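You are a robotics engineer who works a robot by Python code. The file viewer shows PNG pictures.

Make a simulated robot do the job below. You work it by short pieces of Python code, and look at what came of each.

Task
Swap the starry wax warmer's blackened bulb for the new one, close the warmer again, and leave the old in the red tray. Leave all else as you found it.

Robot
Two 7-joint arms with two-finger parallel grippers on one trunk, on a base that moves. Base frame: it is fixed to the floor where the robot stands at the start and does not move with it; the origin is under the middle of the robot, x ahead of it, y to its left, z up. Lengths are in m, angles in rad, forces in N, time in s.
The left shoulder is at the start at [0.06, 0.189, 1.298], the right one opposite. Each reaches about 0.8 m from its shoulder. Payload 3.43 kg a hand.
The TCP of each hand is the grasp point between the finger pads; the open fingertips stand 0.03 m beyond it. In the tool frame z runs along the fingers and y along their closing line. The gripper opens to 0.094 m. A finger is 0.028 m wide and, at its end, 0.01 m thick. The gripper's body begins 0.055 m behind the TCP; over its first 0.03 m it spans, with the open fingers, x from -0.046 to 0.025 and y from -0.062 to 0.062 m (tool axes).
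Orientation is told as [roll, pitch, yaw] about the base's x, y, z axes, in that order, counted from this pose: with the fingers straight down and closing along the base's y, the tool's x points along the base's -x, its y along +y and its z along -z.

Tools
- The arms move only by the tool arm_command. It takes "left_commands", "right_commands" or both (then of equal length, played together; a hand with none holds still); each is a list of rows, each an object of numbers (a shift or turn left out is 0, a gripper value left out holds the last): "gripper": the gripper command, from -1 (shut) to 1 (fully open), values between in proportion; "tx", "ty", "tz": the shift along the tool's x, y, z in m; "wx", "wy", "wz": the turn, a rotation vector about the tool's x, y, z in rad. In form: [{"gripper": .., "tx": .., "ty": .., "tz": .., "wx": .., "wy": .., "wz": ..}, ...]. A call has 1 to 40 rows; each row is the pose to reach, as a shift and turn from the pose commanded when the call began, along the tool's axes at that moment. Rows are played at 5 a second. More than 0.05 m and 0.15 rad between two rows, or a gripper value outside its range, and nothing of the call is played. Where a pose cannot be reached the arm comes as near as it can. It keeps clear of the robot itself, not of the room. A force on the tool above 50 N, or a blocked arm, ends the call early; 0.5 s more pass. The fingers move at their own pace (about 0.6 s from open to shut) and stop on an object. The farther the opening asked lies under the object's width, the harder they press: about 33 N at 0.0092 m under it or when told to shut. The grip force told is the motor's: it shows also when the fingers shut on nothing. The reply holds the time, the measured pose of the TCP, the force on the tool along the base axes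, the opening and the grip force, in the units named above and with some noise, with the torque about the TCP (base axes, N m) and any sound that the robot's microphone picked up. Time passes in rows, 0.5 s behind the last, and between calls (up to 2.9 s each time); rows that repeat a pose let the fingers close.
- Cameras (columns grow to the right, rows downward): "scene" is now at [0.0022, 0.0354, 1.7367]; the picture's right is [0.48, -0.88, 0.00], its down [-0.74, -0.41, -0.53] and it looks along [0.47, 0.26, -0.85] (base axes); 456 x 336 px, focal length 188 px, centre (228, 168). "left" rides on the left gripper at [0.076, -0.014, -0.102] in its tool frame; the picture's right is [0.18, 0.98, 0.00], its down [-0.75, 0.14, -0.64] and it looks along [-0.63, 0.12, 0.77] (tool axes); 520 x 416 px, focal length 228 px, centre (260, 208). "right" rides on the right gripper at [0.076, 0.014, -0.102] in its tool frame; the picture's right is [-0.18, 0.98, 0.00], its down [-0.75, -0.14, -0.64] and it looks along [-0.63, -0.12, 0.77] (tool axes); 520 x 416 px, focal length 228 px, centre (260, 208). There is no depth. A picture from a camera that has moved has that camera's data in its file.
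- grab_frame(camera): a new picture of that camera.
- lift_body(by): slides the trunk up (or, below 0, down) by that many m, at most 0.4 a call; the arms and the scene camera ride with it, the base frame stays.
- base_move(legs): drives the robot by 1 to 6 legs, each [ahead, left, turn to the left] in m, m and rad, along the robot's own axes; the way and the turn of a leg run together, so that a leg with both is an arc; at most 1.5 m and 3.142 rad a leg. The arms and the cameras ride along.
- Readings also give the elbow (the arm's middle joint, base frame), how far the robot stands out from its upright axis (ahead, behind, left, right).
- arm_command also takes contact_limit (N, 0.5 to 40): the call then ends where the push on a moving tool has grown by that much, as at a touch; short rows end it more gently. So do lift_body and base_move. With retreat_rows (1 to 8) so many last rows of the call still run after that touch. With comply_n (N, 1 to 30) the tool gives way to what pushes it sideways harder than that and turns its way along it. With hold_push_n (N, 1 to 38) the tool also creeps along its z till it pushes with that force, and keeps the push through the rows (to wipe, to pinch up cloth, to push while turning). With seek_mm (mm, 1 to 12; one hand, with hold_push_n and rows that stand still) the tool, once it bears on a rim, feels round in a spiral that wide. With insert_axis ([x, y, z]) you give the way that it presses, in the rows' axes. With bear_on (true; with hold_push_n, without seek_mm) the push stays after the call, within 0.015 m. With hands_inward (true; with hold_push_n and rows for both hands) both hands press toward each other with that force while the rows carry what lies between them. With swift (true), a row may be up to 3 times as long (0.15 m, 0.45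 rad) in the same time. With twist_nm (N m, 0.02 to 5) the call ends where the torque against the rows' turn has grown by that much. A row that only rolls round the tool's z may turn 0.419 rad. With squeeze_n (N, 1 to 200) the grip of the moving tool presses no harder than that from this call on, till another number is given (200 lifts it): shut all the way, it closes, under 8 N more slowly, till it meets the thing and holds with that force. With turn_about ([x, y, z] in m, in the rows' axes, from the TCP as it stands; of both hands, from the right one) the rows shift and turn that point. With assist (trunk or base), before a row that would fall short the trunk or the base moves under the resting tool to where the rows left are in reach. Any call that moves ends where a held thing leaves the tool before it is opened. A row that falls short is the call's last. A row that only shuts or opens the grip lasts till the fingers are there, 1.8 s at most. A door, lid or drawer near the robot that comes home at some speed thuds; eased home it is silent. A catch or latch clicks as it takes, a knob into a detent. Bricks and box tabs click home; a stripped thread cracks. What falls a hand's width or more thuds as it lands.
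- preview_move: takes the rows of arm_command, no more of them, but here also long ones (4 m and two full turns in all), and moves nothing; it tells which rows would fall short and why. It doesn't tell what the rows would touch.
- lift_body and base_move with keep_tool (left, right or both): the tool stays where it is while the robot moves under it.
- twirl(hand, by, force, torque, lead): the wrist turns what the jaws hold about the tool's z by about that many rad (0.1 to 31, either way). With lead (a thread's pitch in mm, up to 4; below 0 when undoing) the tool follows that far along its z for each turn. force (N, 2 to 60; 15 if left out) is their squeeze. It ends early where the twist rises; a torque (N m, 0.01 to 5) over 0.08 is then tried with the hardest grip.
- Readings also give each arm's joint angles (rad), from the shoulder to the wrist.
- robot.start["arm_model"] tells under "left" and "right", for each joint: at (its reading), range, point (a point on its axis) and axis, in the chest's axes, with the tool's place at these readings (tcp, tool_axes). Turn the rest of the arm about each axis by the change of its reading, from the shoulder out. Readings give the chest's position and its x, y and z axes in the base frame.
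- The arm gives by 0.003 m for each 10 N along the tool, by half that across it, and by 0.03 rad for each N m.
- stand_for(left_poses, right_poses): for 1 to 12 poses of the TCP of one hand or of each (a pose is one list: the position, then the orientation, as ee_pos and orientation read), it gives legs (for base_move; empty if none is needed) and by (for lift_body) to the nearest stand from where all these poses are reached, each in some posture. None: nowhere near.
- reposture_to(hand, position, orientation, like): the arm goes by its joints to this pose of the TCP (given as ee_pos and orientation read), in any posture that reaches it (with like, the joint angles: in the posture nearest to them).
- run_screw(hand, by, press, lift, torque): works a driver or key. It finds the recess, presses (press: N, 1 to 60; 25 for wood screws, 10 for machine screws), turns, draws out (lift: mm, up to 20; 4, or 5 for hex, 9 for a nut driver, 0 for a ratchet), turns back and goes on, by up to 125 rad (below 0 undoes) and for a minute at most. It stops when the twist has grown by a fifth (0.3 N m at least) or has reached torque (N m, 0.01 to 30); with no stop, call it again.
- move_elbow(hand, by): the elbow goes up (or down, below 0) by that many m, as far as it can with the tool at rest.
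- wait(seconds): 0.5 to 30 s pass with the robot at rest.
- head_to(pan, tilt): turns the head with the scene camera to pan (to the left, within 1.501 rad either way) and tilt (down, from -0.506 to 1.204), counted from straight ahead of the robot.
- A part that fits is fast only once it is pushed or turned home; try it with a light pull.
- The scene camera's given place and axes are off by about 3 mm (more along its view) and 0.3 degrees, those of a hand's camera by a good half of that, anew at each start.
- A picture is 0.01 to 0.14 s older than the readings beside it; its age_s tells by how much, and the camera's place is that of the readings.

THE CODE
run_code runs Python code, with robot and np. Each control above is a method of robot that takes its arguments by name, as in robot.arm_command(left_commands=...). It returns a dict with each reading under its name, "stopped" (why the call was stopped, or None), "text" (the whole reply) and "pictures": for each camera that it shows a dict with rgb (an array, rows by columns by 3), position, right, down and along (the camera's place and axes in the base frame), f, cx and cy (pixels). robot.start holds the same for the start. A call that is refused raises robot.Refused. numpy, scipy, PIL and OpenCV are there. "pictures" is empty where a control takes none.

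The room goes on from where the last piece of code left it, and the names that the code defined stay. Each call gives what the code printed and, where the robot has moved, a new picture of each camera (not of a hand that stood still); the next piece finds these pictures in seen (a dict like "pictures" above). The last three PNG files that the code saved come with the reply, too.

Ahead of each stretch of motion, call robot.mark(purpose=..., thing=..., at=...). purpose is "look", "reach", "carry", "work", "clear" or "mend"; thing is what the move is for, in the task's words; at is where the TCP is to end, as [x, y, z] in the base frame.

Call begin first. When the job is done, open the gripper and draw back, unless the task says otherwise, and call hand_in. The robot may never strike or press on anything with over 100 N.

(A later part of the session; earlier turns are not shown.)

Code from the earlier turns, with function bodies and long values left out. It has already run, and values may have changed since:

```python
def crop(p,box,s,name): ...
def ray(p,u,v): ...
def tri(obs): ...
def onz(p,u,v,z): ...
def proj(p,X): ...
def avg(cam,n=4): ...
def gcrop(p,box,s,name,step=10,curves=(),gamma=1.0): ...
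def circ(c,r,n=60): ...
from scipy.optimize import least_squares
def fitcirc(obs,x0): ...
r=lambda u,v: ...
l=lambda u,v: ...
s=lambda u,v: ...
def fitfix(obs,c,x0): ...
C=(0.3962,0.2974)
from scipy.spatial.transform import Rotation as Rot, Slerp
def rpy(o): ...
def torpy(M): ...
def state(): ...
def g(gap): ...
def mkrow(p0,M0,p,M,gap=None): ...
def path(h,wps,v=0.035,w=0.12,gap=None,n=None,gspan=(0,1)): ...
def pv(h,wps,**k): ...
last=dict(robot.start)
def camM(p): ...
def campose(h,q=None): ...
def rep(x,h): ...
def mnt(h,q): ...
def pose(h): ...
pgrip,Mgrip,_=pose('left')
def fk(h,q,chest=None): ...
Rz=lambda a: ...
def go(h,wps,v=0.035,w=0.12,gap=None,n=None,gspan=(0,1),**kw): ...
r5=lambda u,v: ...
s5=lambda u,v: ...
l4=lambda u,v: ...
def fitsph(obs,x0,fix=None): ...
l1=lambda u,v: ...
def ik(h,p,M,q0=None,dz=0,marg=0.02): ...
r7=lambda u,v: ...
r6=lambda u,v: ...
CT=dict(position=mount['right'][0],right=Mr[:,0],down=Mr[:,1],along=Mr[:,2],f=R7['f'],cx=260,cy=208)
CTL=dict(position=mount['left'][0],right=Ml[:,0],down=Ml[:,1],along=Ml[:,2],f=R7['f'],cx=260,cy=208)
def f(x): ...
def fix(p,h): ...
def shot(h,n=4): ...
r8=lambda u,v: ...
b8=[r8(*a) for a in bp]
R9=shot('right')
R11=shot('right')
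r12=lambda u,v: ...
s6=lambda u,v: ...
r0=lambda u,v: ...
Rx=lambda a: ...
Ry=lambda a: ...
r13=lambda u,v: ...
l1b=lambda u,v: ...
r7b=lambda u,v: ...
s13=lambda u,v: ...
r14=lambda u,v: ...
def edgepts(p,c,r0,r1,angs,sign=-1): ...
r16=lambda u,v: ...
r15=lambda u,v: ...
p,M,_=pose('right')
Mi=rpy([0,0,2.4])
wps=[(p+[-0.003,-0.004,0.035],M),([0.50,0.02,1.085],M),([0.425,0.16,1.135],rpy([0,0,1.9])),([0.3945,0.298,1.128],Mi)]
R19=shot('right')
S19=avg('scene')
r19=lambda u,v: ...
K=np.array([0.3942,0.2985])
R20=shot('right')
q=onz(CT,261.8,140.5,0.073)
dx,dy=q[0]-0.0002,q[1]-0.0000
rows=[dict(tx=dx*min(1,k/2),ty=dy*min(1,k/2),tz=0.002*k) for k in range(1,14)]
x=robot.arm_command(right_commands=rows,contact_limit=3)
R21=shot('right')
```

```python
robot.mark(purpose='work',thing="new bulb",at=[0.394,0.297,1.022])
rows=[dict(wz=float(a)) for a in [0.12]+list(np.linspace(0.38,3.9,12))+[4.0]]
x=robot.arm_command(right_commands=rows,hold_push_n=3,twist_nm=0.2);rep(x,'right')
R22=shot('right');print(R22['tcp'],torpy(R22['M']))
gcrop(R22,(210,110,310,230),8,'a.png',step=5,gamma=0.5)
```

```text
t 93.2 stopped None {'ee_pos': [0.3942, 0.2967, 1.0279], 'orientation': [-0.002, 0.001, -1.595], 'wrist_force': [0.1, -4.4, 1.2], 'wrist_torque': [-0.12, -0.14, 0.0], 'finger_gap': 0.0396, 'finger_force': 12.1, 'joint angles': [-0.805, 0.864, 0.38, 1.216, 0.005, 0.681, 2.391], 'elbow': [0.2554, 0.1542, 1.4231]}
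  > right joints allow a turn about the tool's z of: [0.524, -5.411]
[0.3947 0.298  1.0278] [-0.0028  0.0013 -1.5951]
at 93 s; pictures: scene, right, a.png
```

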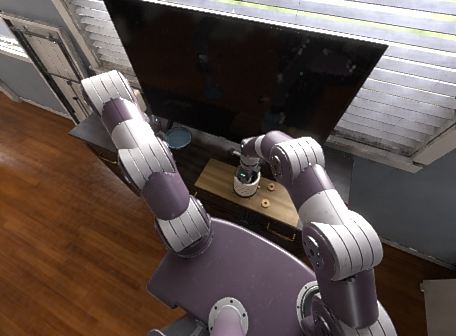

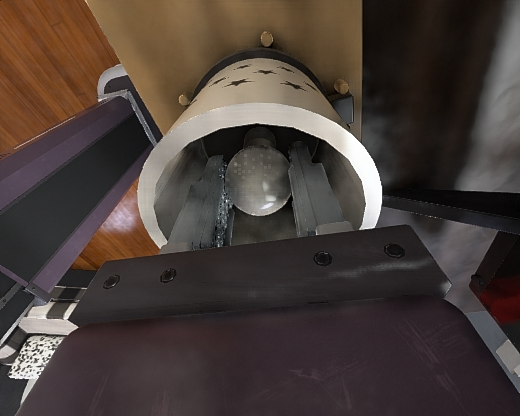

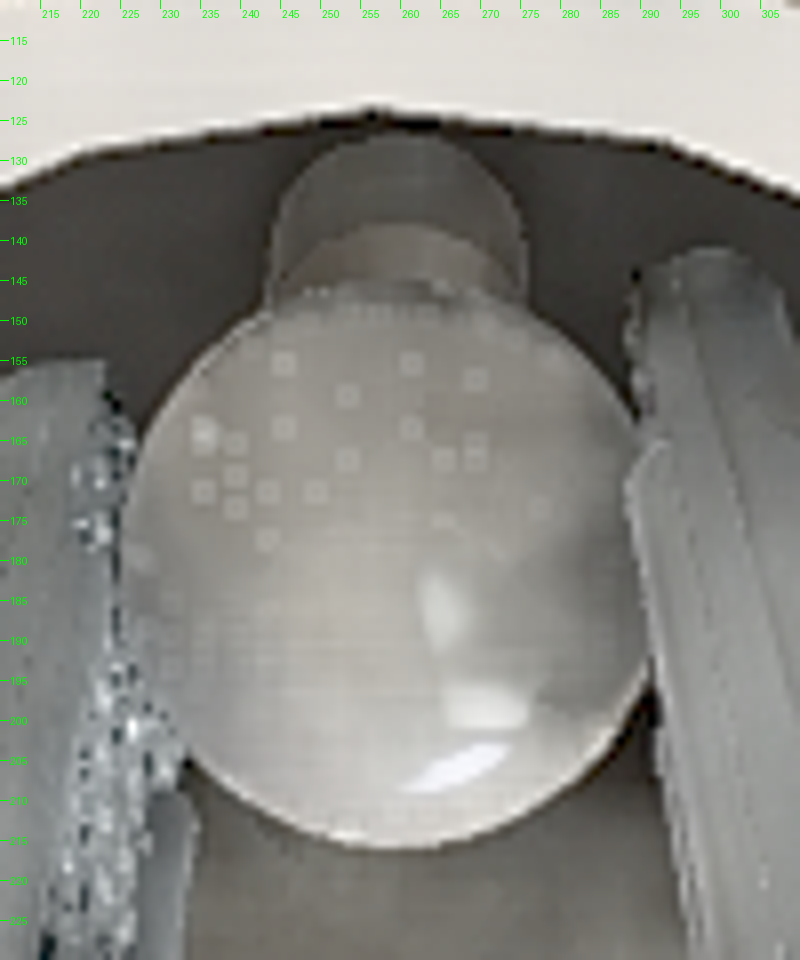

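```python
x=robot.twirl(hand='right',by=20,force=14,lead=2.5);rep(x,'right');print(x['left_finger_gap'])
R23=shot('right');print(R23['tcp'],torpy(R23['M']))
gcrop(R23,(210,110,310,230),8,'a.png',step=5,gamma=0.5)
gcrop(R9,(210,110,310,230),8,'b.png',step=5,gamma=0.5)
```

```text
t 145.7 stopped it turns too hard, or the strokes slip, at about 0.81 N m {'ee_pos': [0.3933, 0.2972, 1.0205], 'orientation': [0.012, 0.007, 2.186], 'wrist_force': [0.4, -0.3, 1.1], 'mean force': [0.43, -0.28, -0.04], 'wrist_torque': [-0.01, 0.01, -0.01], 'finger_gap': 0.0597, 'finger_force': 0.1, 'joint angles': [-0.808, 0.862, 0.435, 1.161, -0.005, 0.695, -1.379], 'elbow': [0.2571, 0.1543, 1.4155]}
  > fingers rolled: 15.045
  > strokes: 9
  > stopped: it turns too hard, or the strokes slip, at about 0.81 N m
0.0065
[0.3939 0.2981 1.0204] [0.0106 0.0043 2.1875]
at 146 s; pictures: scene, right, a.png, b.png
```

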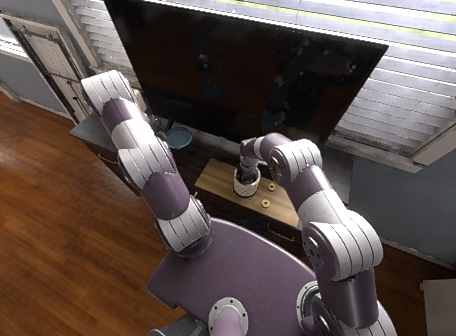

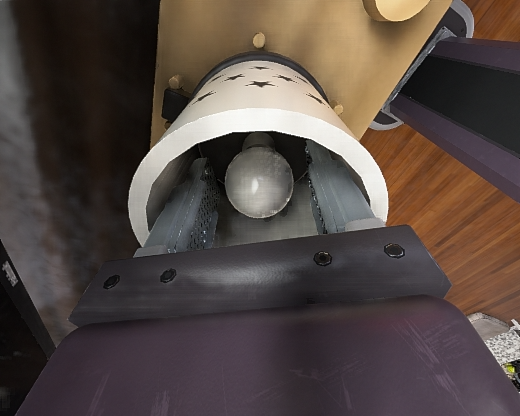

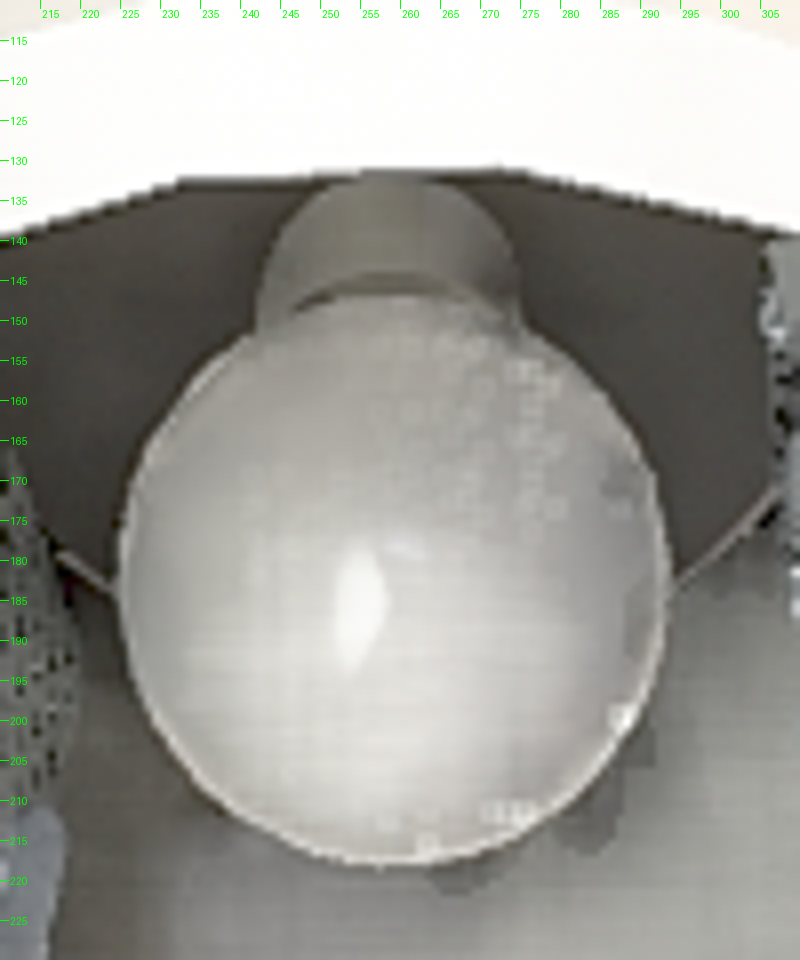

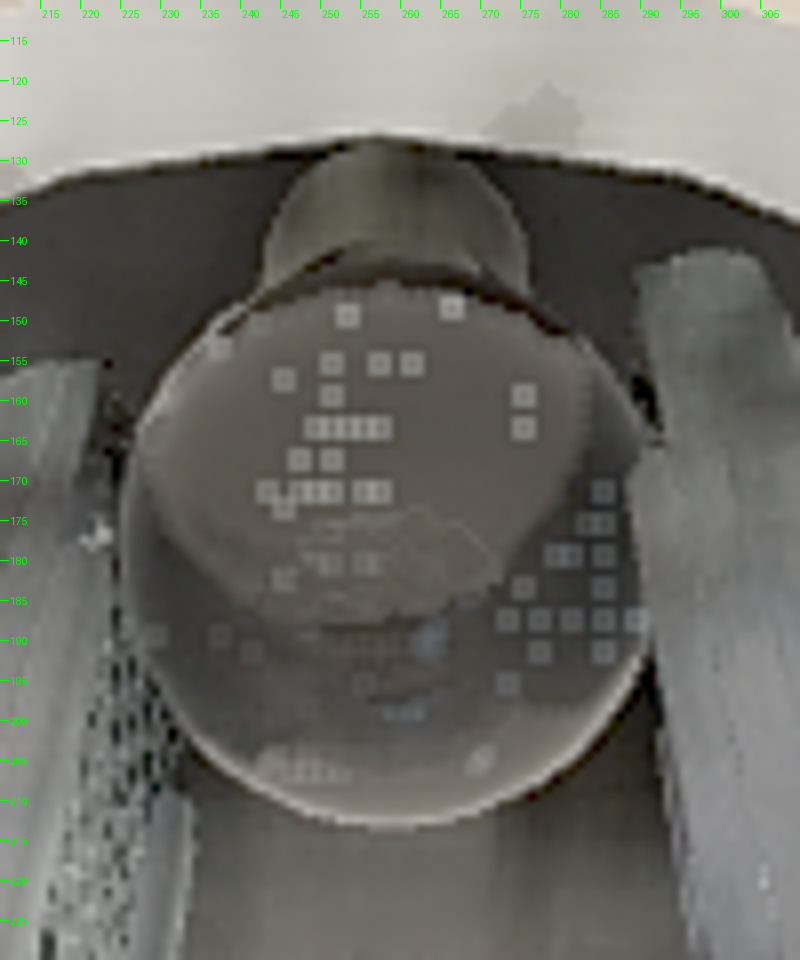

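```python
r23=lambda u,v:(R23,210+u/8,110+v/8); r9=lambda u,v:(R9,210+u/8,110+v/8)
print('new',fitsph([r23(*a) for a in [(117,570),(150,435),(240,340),(390,294),(550,345),(640,450),(671,580),(635,725),(540,830),(390,868),(240,825),(148,710)]],[.395,.297,1.0,.02],{3:.0203}))
print('old',fitsph([r9(*a) for a in [(120,550),(150,420),(240,310),(390,268),(550,325),(625,400),(620,720),(540,792),(390,830),(250,790),(155,690)]],[.395,.297,1.0,.02],{3:.0203}))
print('old',fitsph(b8,[.395,.297,1.0,.02],{3:.0203})[0])
p,M,_=pose('right')
rest=np.array([0.34,0.0,1.17])
wps=[(p+[0,0,0.045],M),(p+[0,0,0.09],M),([0.38,0.21,1.155],rpy([0,0,1.8])),(rest,rpy([0,0,0.9]))]
pv('right',wps,v=0.03)
```

```text
new (array([0.3939, 0.2978, 1.0077, 0.0203]), array([-0.7,  0.2,  0.4,  0.5,  0.1, -0.3, -0.5, -0.2,  0.6,  0.3,  0.5, -0.7, -0. ]))
old (array([0.394 , 0.2985, 1.0064, 0.0203]), array([-0.4, -0.1,  0.8,  0.3, -0.6, -0.4,  0.4,  0.3, -0.1, -0. , -0.2,  0. ]))
old [0.3949 0.2985 1.0069 0.0203]
every row is in reach
at 146 s; pictures: scene
```

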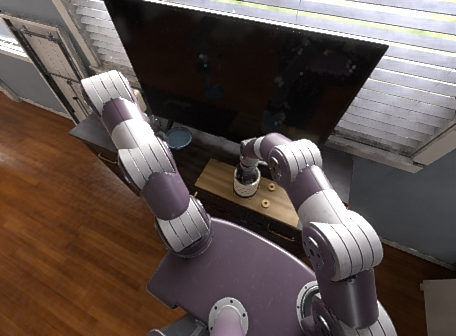

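```python
rest=np.array([0.35,0.08,1.17]);Mrest=rpy([0,-0.45,1.3])
def vcam(h,p,M):
    c=CT if h=='right' else CTL
    return dict(position=p+M@c['position'],right=M@c['right'],down=M@c['down'],along=M@c['along'],f=c['f'],cx=260,cy=208)
print(proj(vcam('right',rest,Mrest),circ([*K,1.06],.06,4)))
wps=[(p+[0,0,0.045],M),(p+[0,0,0.085],M),([0.38,0.22,1.15],rpy([0,-0.15,1.8])),(rest,Mrest)]
robot.mark(purpose='clear',thing="new bulb",at=rest.tolist())
x=go('right',wps,v=0.028,gap=0.094,gspan=(0.45,0.9))
R24=shot('right');print(R24['tcp'],torpy(R24['M']));S24=avg('scene');L24=shot('left')
gcrop(R24,(190,110,340,250),7,'a.png',step=10,gamma=0.8,curves=[circ([0.3945,0.298,1.052],.0545)])
gcrop(S24,(220,140,360,250),7,'b.png',gamma=0.8)
gcrop(L24,(100,0,400,260),3.5,'c.png',step=20)
```

```text
[[253.5973 205.5828]
 [297.3962 209.1824]
 [324.0627 186.0782]
 [272.8188 179.5609]]
t 149.1 stopped None {'ee_pos': [0.3494, 0.0798, 1.17], 'orientation': [-0.003, -0.452, 1.301], 'wrist_force': [0.1, 0.6, -0.4], 'wrist_torque': [0.02, 0.0, -0.04], 'finger_gap': 0.0936, 'finger_force': 0.0, 'joint angles': [-0.157, -0.14, 0.754, 1.99, 0.922, 0.522, -1.955], 'elbow': [0.1569, -0.0353, 1.5698]}
  > right joints allow a turn about the tool's z of: [5.236, -1.222]
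[0.3492 0.0794 1.1708] [-0.0063 -0.4534  1.3002]
at 149 s; pictures: scene, right, a.png, b.png, c.png
```

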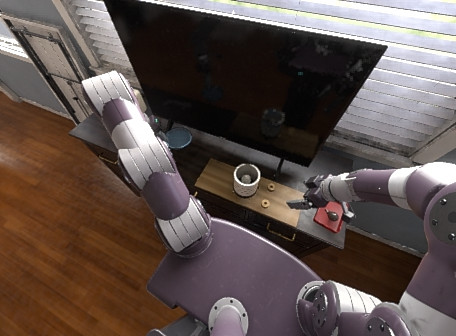

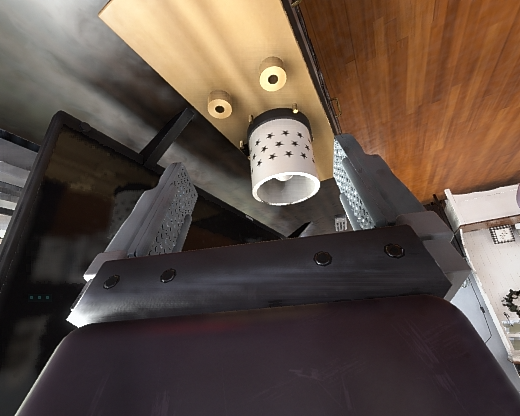

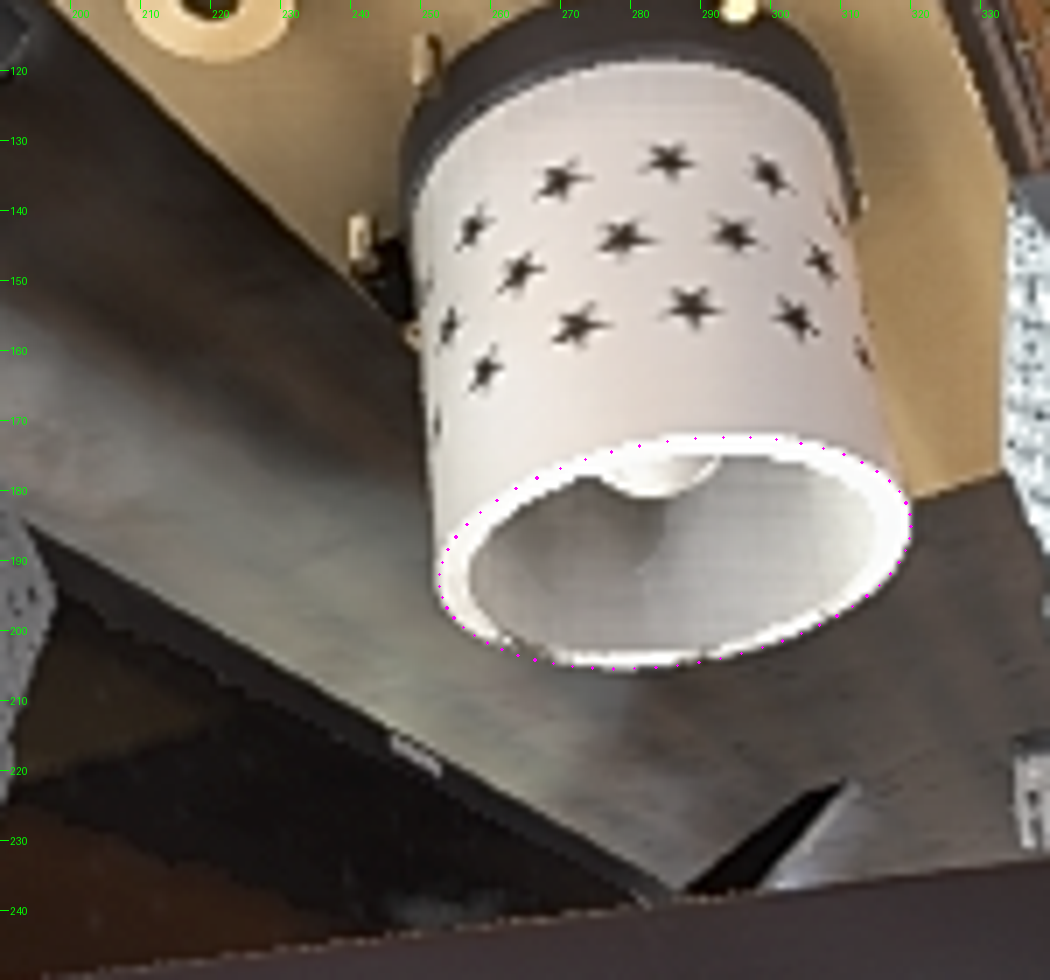

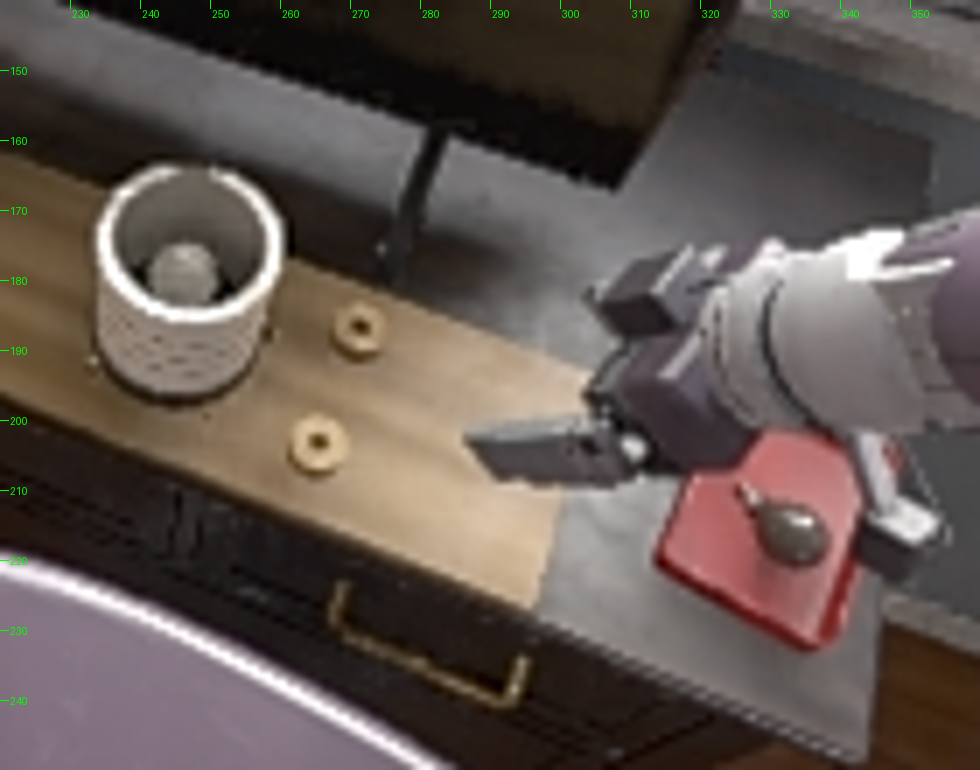

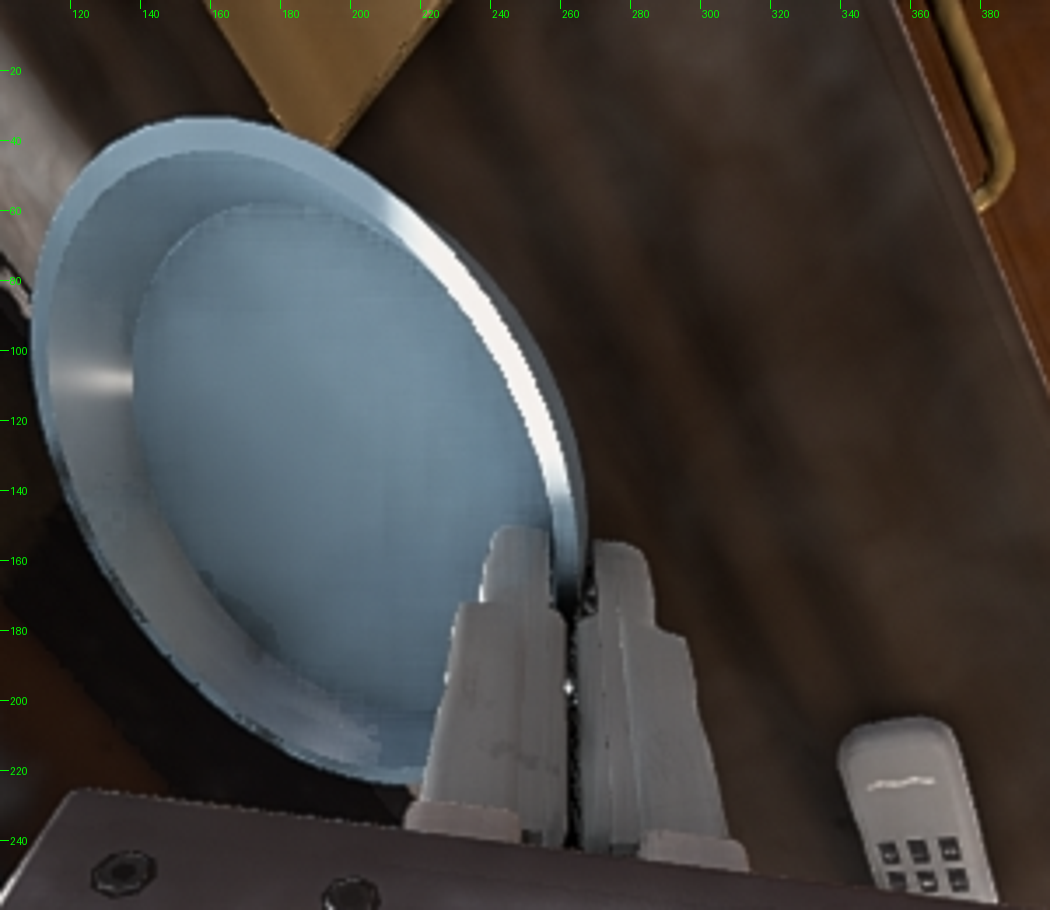

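```python
def fitdish(pts,rad=0.0622,x0=None):
    def fr(x):
        Q=Rot.from_rotvec([x[3],x[4],0]).as_matrix();n=Q@n0
        out=[]
        for u,v in pts:
            o,d=ray(CTL,u,v);t=(x[:3]-o)@n/(d@n);out.append((np.linalg.norm(o+t*d-x[:3])-rad)/t*227.6)
        return out
    n0=Mgrip.T@[0,0,1];c0=Mgrip.T@(np.array([*C,1.069])-pgrip)
    r_=least_squares(fr,[*c0,0,0]);return r_.x[:3],Rot.from_rotvec([r_.x[3],r_.x[4],0]).as_matrix()@n0,np.round(r_.fun,1)
cv=lambda L_:[(100+u/3.5,v/3.5) for u,v in L_]
d3=fitdish(cv([(23,330),(45,230),(100,155),(200,118),(300,137),(400,197),(480,290),(545,400),(575,490),(40,440),(100,570),(200,695),(300,762),(400,787)]))
d24=fitdish(cv([(31,330),(52,230),(105,152),(205,116),(300,133),(400,190),(480,282),(545,395),(577,490),(47,440),(105,570),(200,690),(300,757),(400,784)]))
for d in (d3,d24):print(pgrip+Mgrip@d[0],Mgrip@d[1],d[2])
n_now=Mgrip@d24[1];n_was=Mgrip@d3[1]
Q=Rot.from_rotvec(np.cross(n_now,n_was)).as_matrix();Mplace=Q@Mgrip
Dc=np.array([0.3950,0.2977,1.070])
pplace=Dc-Mplace@d24[0];print(pplace,torpy(Mplace),pgrip)
pl,Ml_,_=pose('left')
wps=[([0.385,0.47,1.122],Rot.from_matrix([Ml_,Mplace]).mean([.4,.6]).as_matrix()),(pplace+[0,0.015,0.03],Mplace),(pplace+[0,0,0.016],Mplace)]
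pv('left',wps,v=0.03,w=0.1)
```

```text
[0.3963 0.2985 1.0688] [ 0.0183 -0.0035  0.9998] [ 0.8 -0.4 -0.6 -0.1  0.3  0.7 -0.6 -0.2  0.1  0.5 -0.8  0.1  0.2  0. ]
[0.396  0.298  1.0673] [ 0.0098 -0.0104  0.9999] [ 0.5 -0.5 -0.2 -0.1  0.1  0.8 -0.5 -0.4  0.3  0.4 -0.5  0.2 -0.3  0.2]
[0.3956 0.3634 1.0861] [-0.4222  0.0165  0.0064] [0.3965 0.3636 1.0839]
every row is in reach
at 149 s; pictures: scene
```

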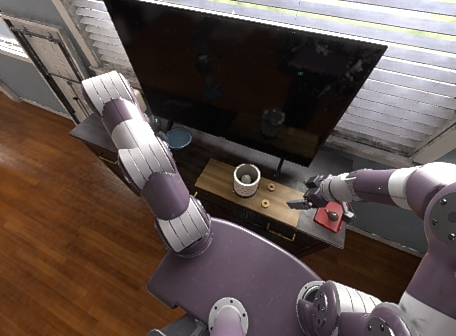

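```python
Q=Rot.from_rotvec(np.cross(n_now,[0.004,0,1])).as_matrix();Mplace=Q@Mgrip
pplace=Dc-Mplace@d24[0];print(pplace,torpy(Mplace))
wps=[([0.385,0.47,1.122],Rot.from_matrix([Ml_,Mplace]).mean([.4,.6]).as_matrix()),(pplace+[0,0.015,0.03],Mplace),(pplace+[0,0,0.017],Mplace)]
robot.mark(purpose='carry',thing="wax warmer's dish",at=pplace.tolist())
x=go('left',wps,v=0.03,w=0.1)
R25=shot('right');L25=shot('left');print(L25['tcp'],torpy(L25['M']))
gcrop(R25,(230,140,340,240),9,'a.png',step=10,gamma=0.8,curves=[circ([0.3945,0.298,1.052],.0545),circ([0.3945,0.298,1.087],.0622)])
gcrop(L25,(100,0,400,260),3.5,'c.png',step=20,curves=[circ([0.3945,0.298,1.052],.0545),circ([0.3945,0.298,0.946],.0545)])
```

```text
[0.3954 0.3635 1.0859] [-0.4258  0.0022  0.0064]
t 152.2 stopped None {'ee_pos': [0.396, 0.3625, 1.1041], 'orientation': [-0.426, 0.002, 0.003], 'wrist_force': [-0.5, 0.1, -1.6], 'wrist_torque': [0.14, 0.02, 0.02], 'finger_gap': 0.0065, 'finger_force': 33.0, 'joint angles': [0.346, 0.475, 0.354, 1.895, 0.667, 0.682, -0.92], 'elbow': [0.2639, 0.4003, 1.5269]}
  > left joints allow a turn about the tool's z of: [2.094, -3.84]
[0.3962 0.3612 1.1041] [-0.4282  0.0011  0.0027]
at 152 s; pictures: scene, left, a.png, c.png
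```

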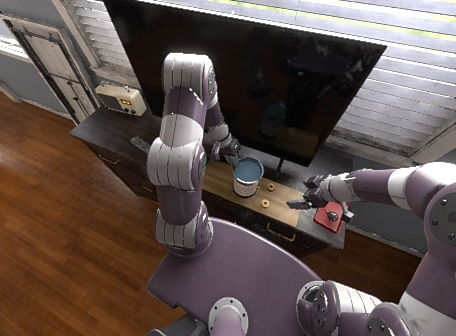

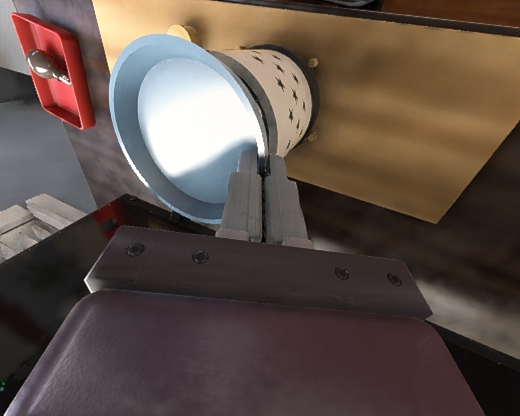

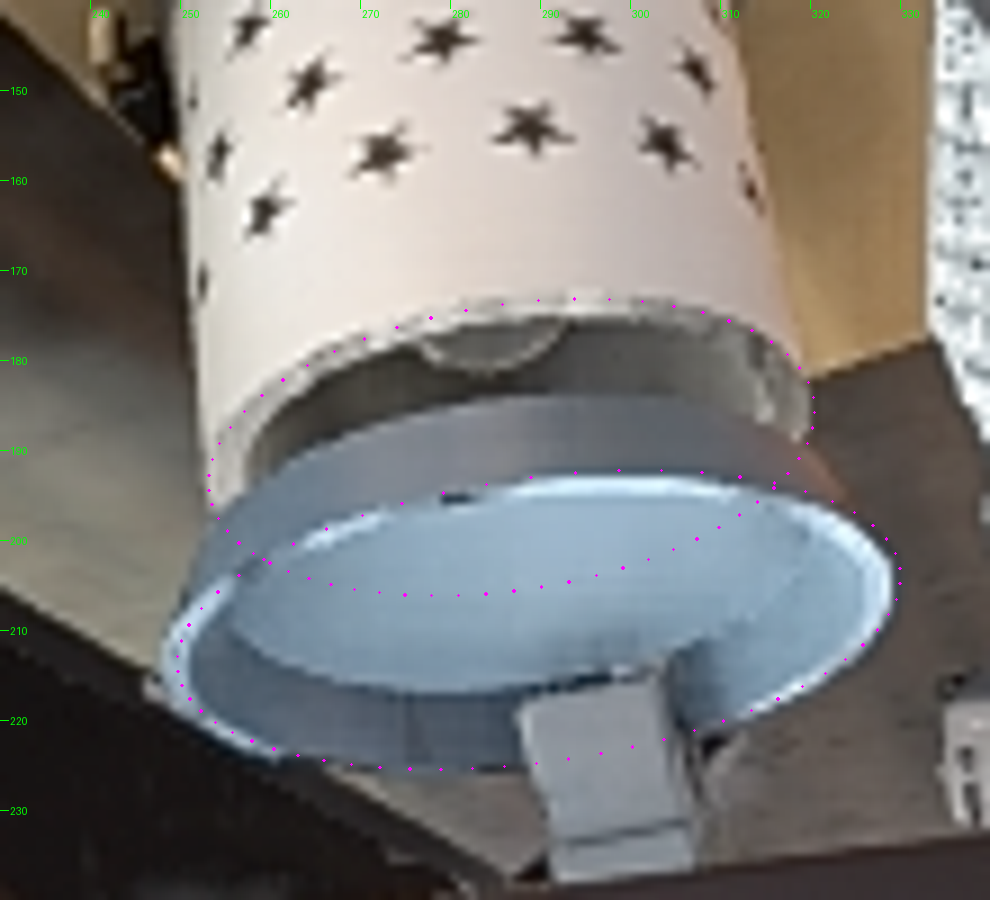

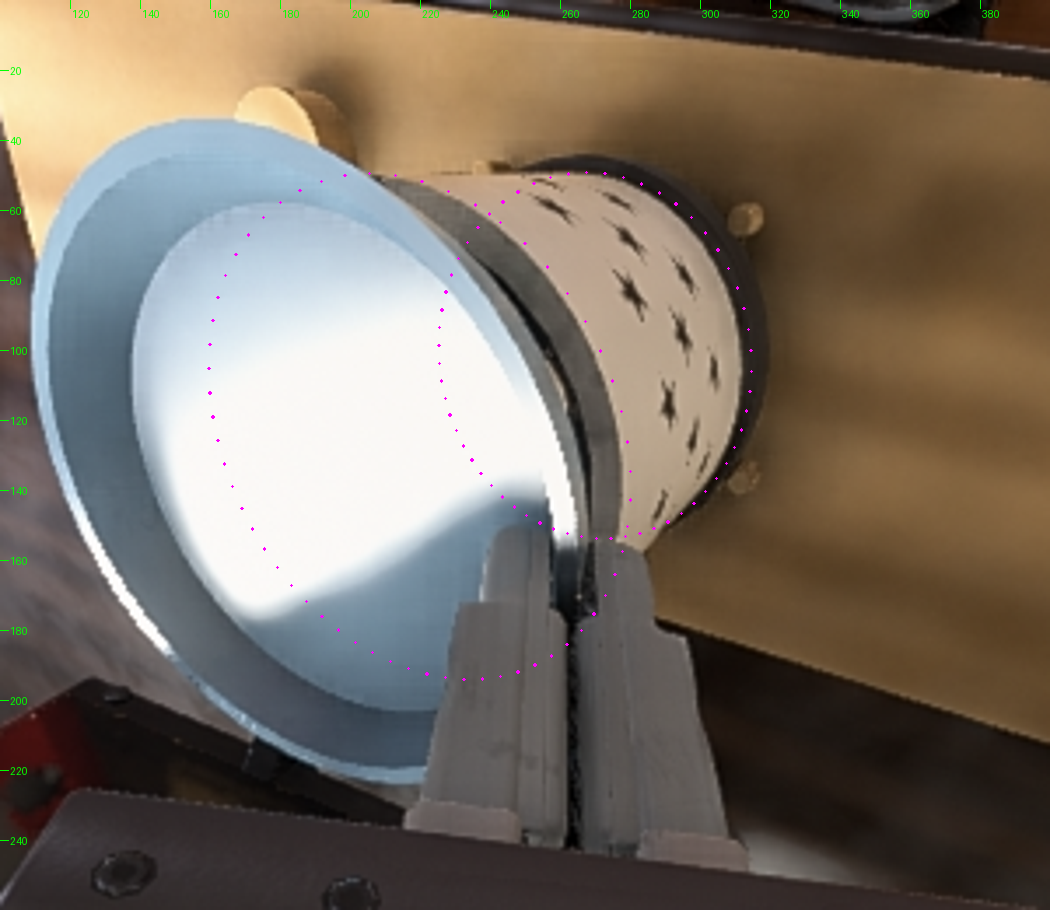

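```python
pl,Ml_,_=pose('left')
x=go('left',[(pl+[-0.001,0.0008,-0.008],None),(pl+[-0.001,0.0008,-0.023],None)],v=0.002,contact_limit=2.5)
R26=shot('right');L26=shot('left');print(L26['tcp'],torpy(L26['M']))
gcrop(R26,(230,140,340,240),9,'a.png',step=10,gamma=0.8,curves=[circ([0.3945,0.298,1.069],.0622)])
gcrop(L26,(100,0,400,260),3.5,'c.png',step=20)
```

```text
t 155.4 stopped stopped in row 14 (left hand): the force on the tool changed by as much as was asked; the commanded pose now lies on the row's line, as far along as the tool got {'ee_pos': [0.3947, 0.3656, 1.0839], 'orientation': [-0.428, 0.0, 0.004], 'wrist_force': [-0.4, -0.6, -0.1], 'wrist_torque': [0.03, -0.07, 0.01], 'finger_gap': 0.0065, 'finger_force': 33.1, 'joint angles': [0.354, 0.517, 0.389, 1.869, 0.709, 0.646, -0.979], 'elbow': [0.2707, 0.409, 1.5116]}
  > left joints allow a turn about the tool's z of: [2.094, -4.014]
  > stopped in row 14 (left hand): the force on the tool changed by as much as was asked; the commanded pose now lies on the row's line, as far along as the tool got
[0.3955 0.364  1.083 ] [-0.4299 -0.0012  0.004 ]
at 155 s; pictures: scene, left, a.png, c.png
```

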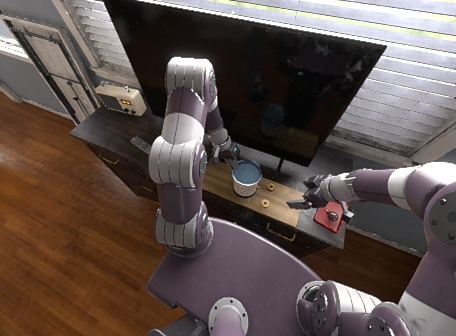

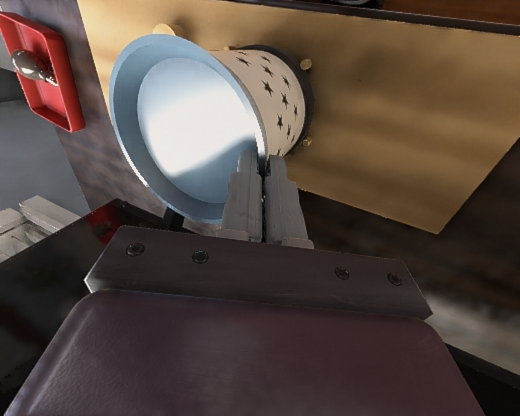

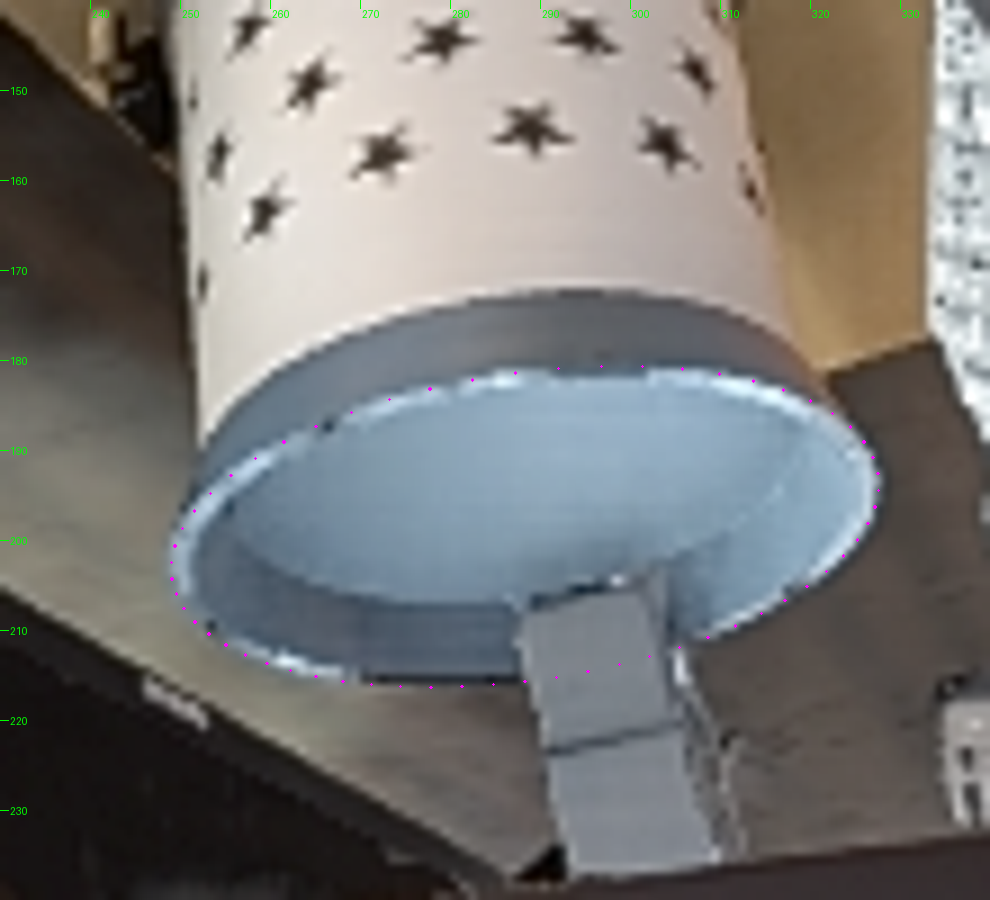

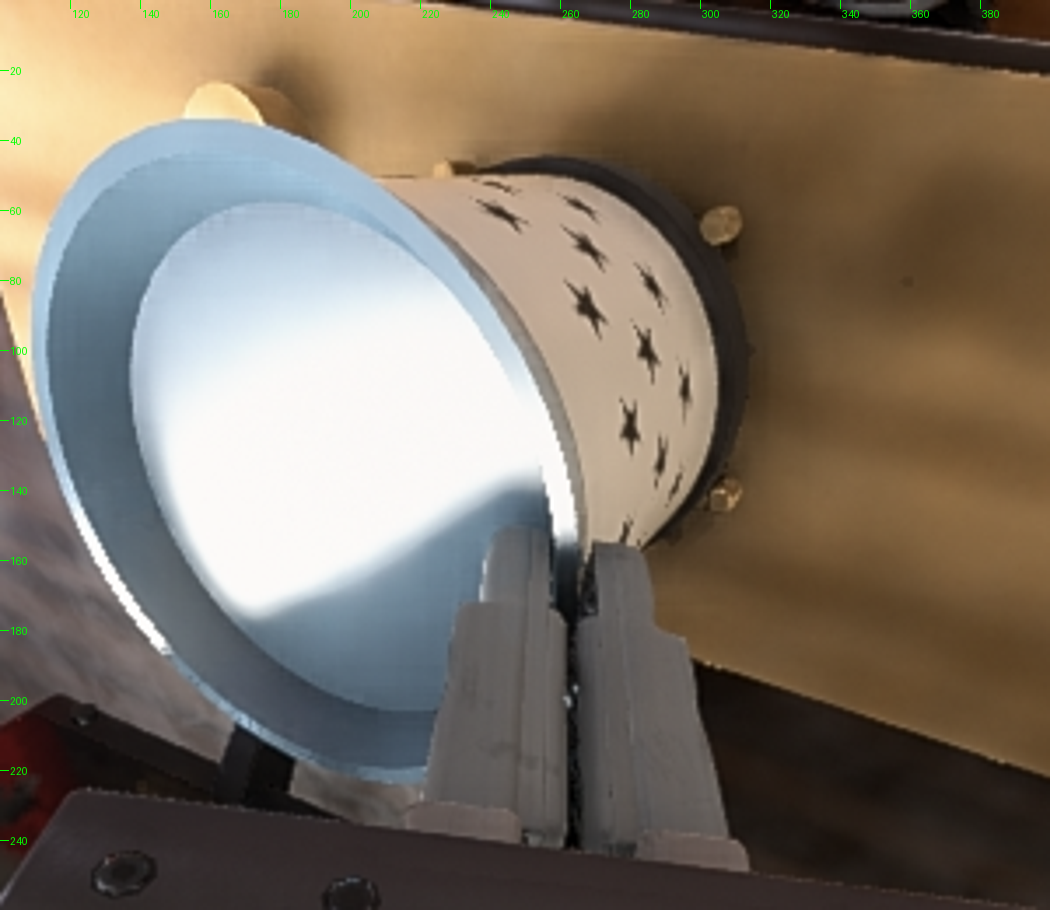

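```python
pl,Ml_,_=pose('left')
end=np.array([0.355,0.47,1.18])
wps=[(pl-0.035*Ml_[:,2],Ml_),(end,rpy([-0.12,0,0]))]
pv('left',wps)
robot.mark(purpose='clear',thing="wax warmer's dish",at=end.tolist())
last['left_finger_gap']=0.026
rows=[dict(gripper=g(0.026))]+path('left',wps,v=0.025,gap=0.094,gspan=(0.4,1))
x=robot.arm_command(left_commands=rows);rep(x,'left')
R27=shot('right');L27=shot('left');S27=avg('scene')
gcrop(R27,(230,100,340,240),7,'a.png',step=10,gamma=0.8,curves=[circ([0.3945,0.298,1.069],.0622)])
gcrop(L27,(0,0,260,220),4,'b.png',step=20,curves=[circ([0.3945,0.298,1.069],.0622),circ([0.3945,0.298,0.946],.0545)])
gcrop(S27,(190,130,370,260),6,'c.png',gamma=0.8)
```

```text
every row is in reach
t 158.1 stopped None {'ee_pos': [0.3544, 0.4701, 1.182], 'orientation': [-0.121, 0.008, 0.004], 'wrist_force': [0.7, -0.4, 0.3], 'wrist_torque': [0.02, 0.04, 0.06], 'finger_gap': 0.094, 'finger_force': 0.1, 'joint angles': [0.517, 0.25, 0.244, 1.995, 0.154, 0.721, -0.628], 'elbow': [0.1884, 0.3987, 1.5809]}
  > left joints allow a turn about the tool's z of: [2.269, -3.491]
at 158 s; pictures: scene, left, a.png, b.png, c.png
```

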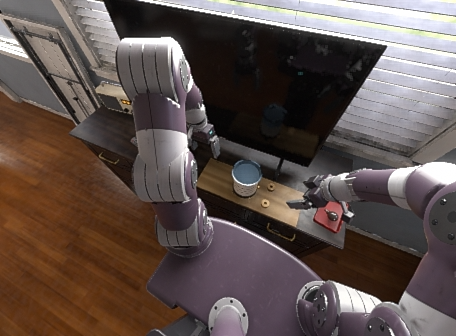

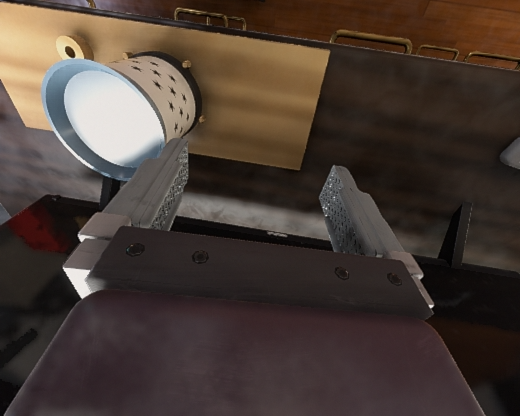

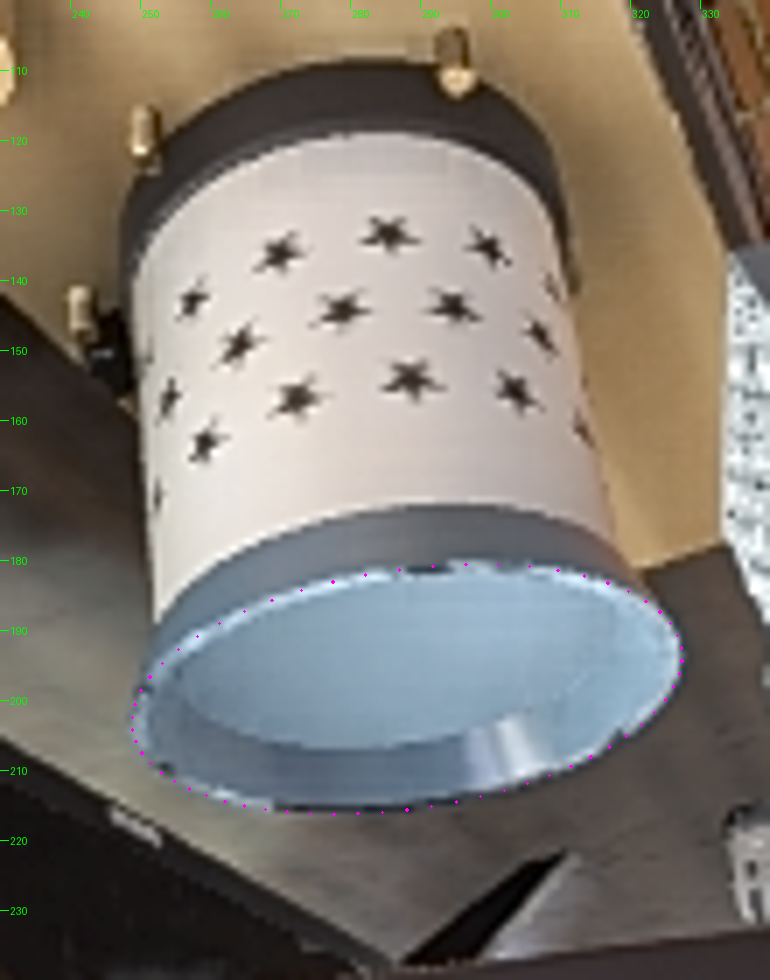

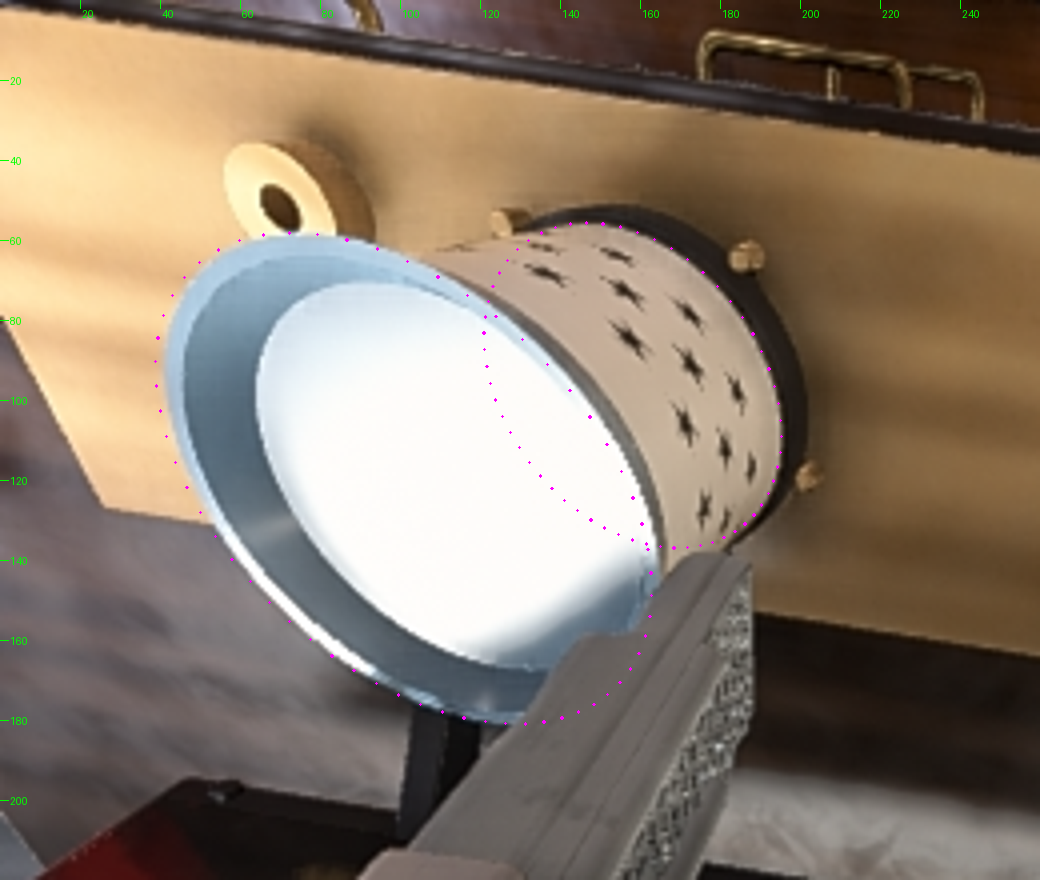

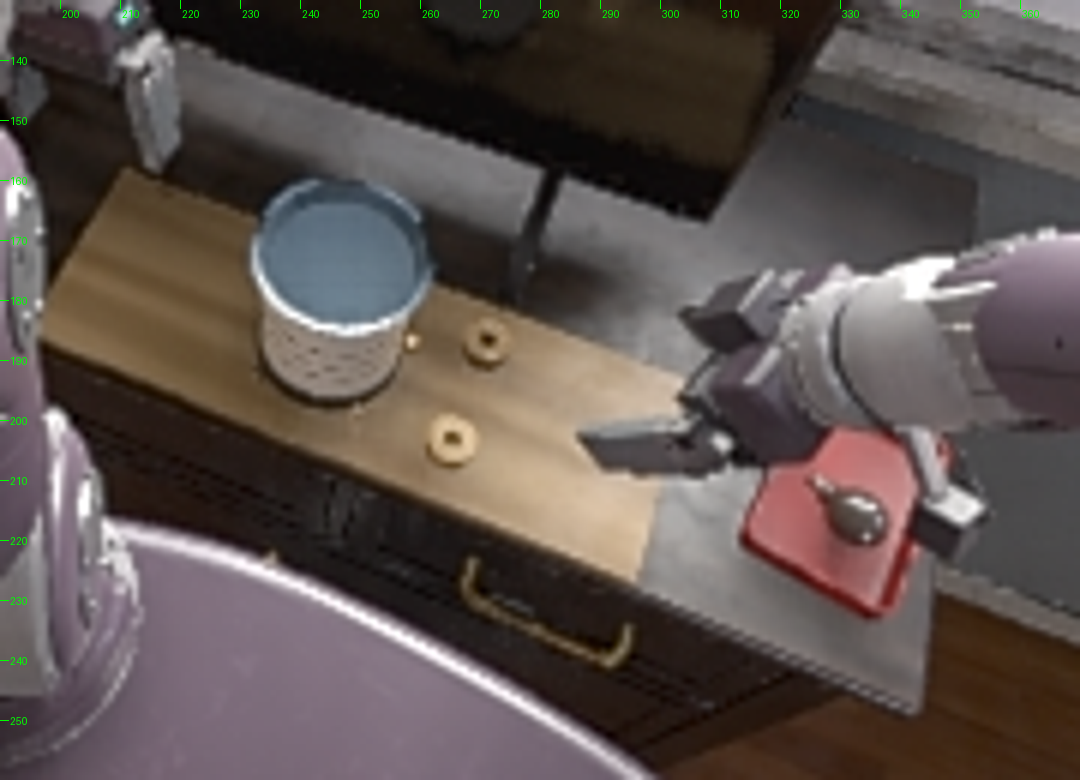

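Request:
hand_in()

```text
Handed in.
```

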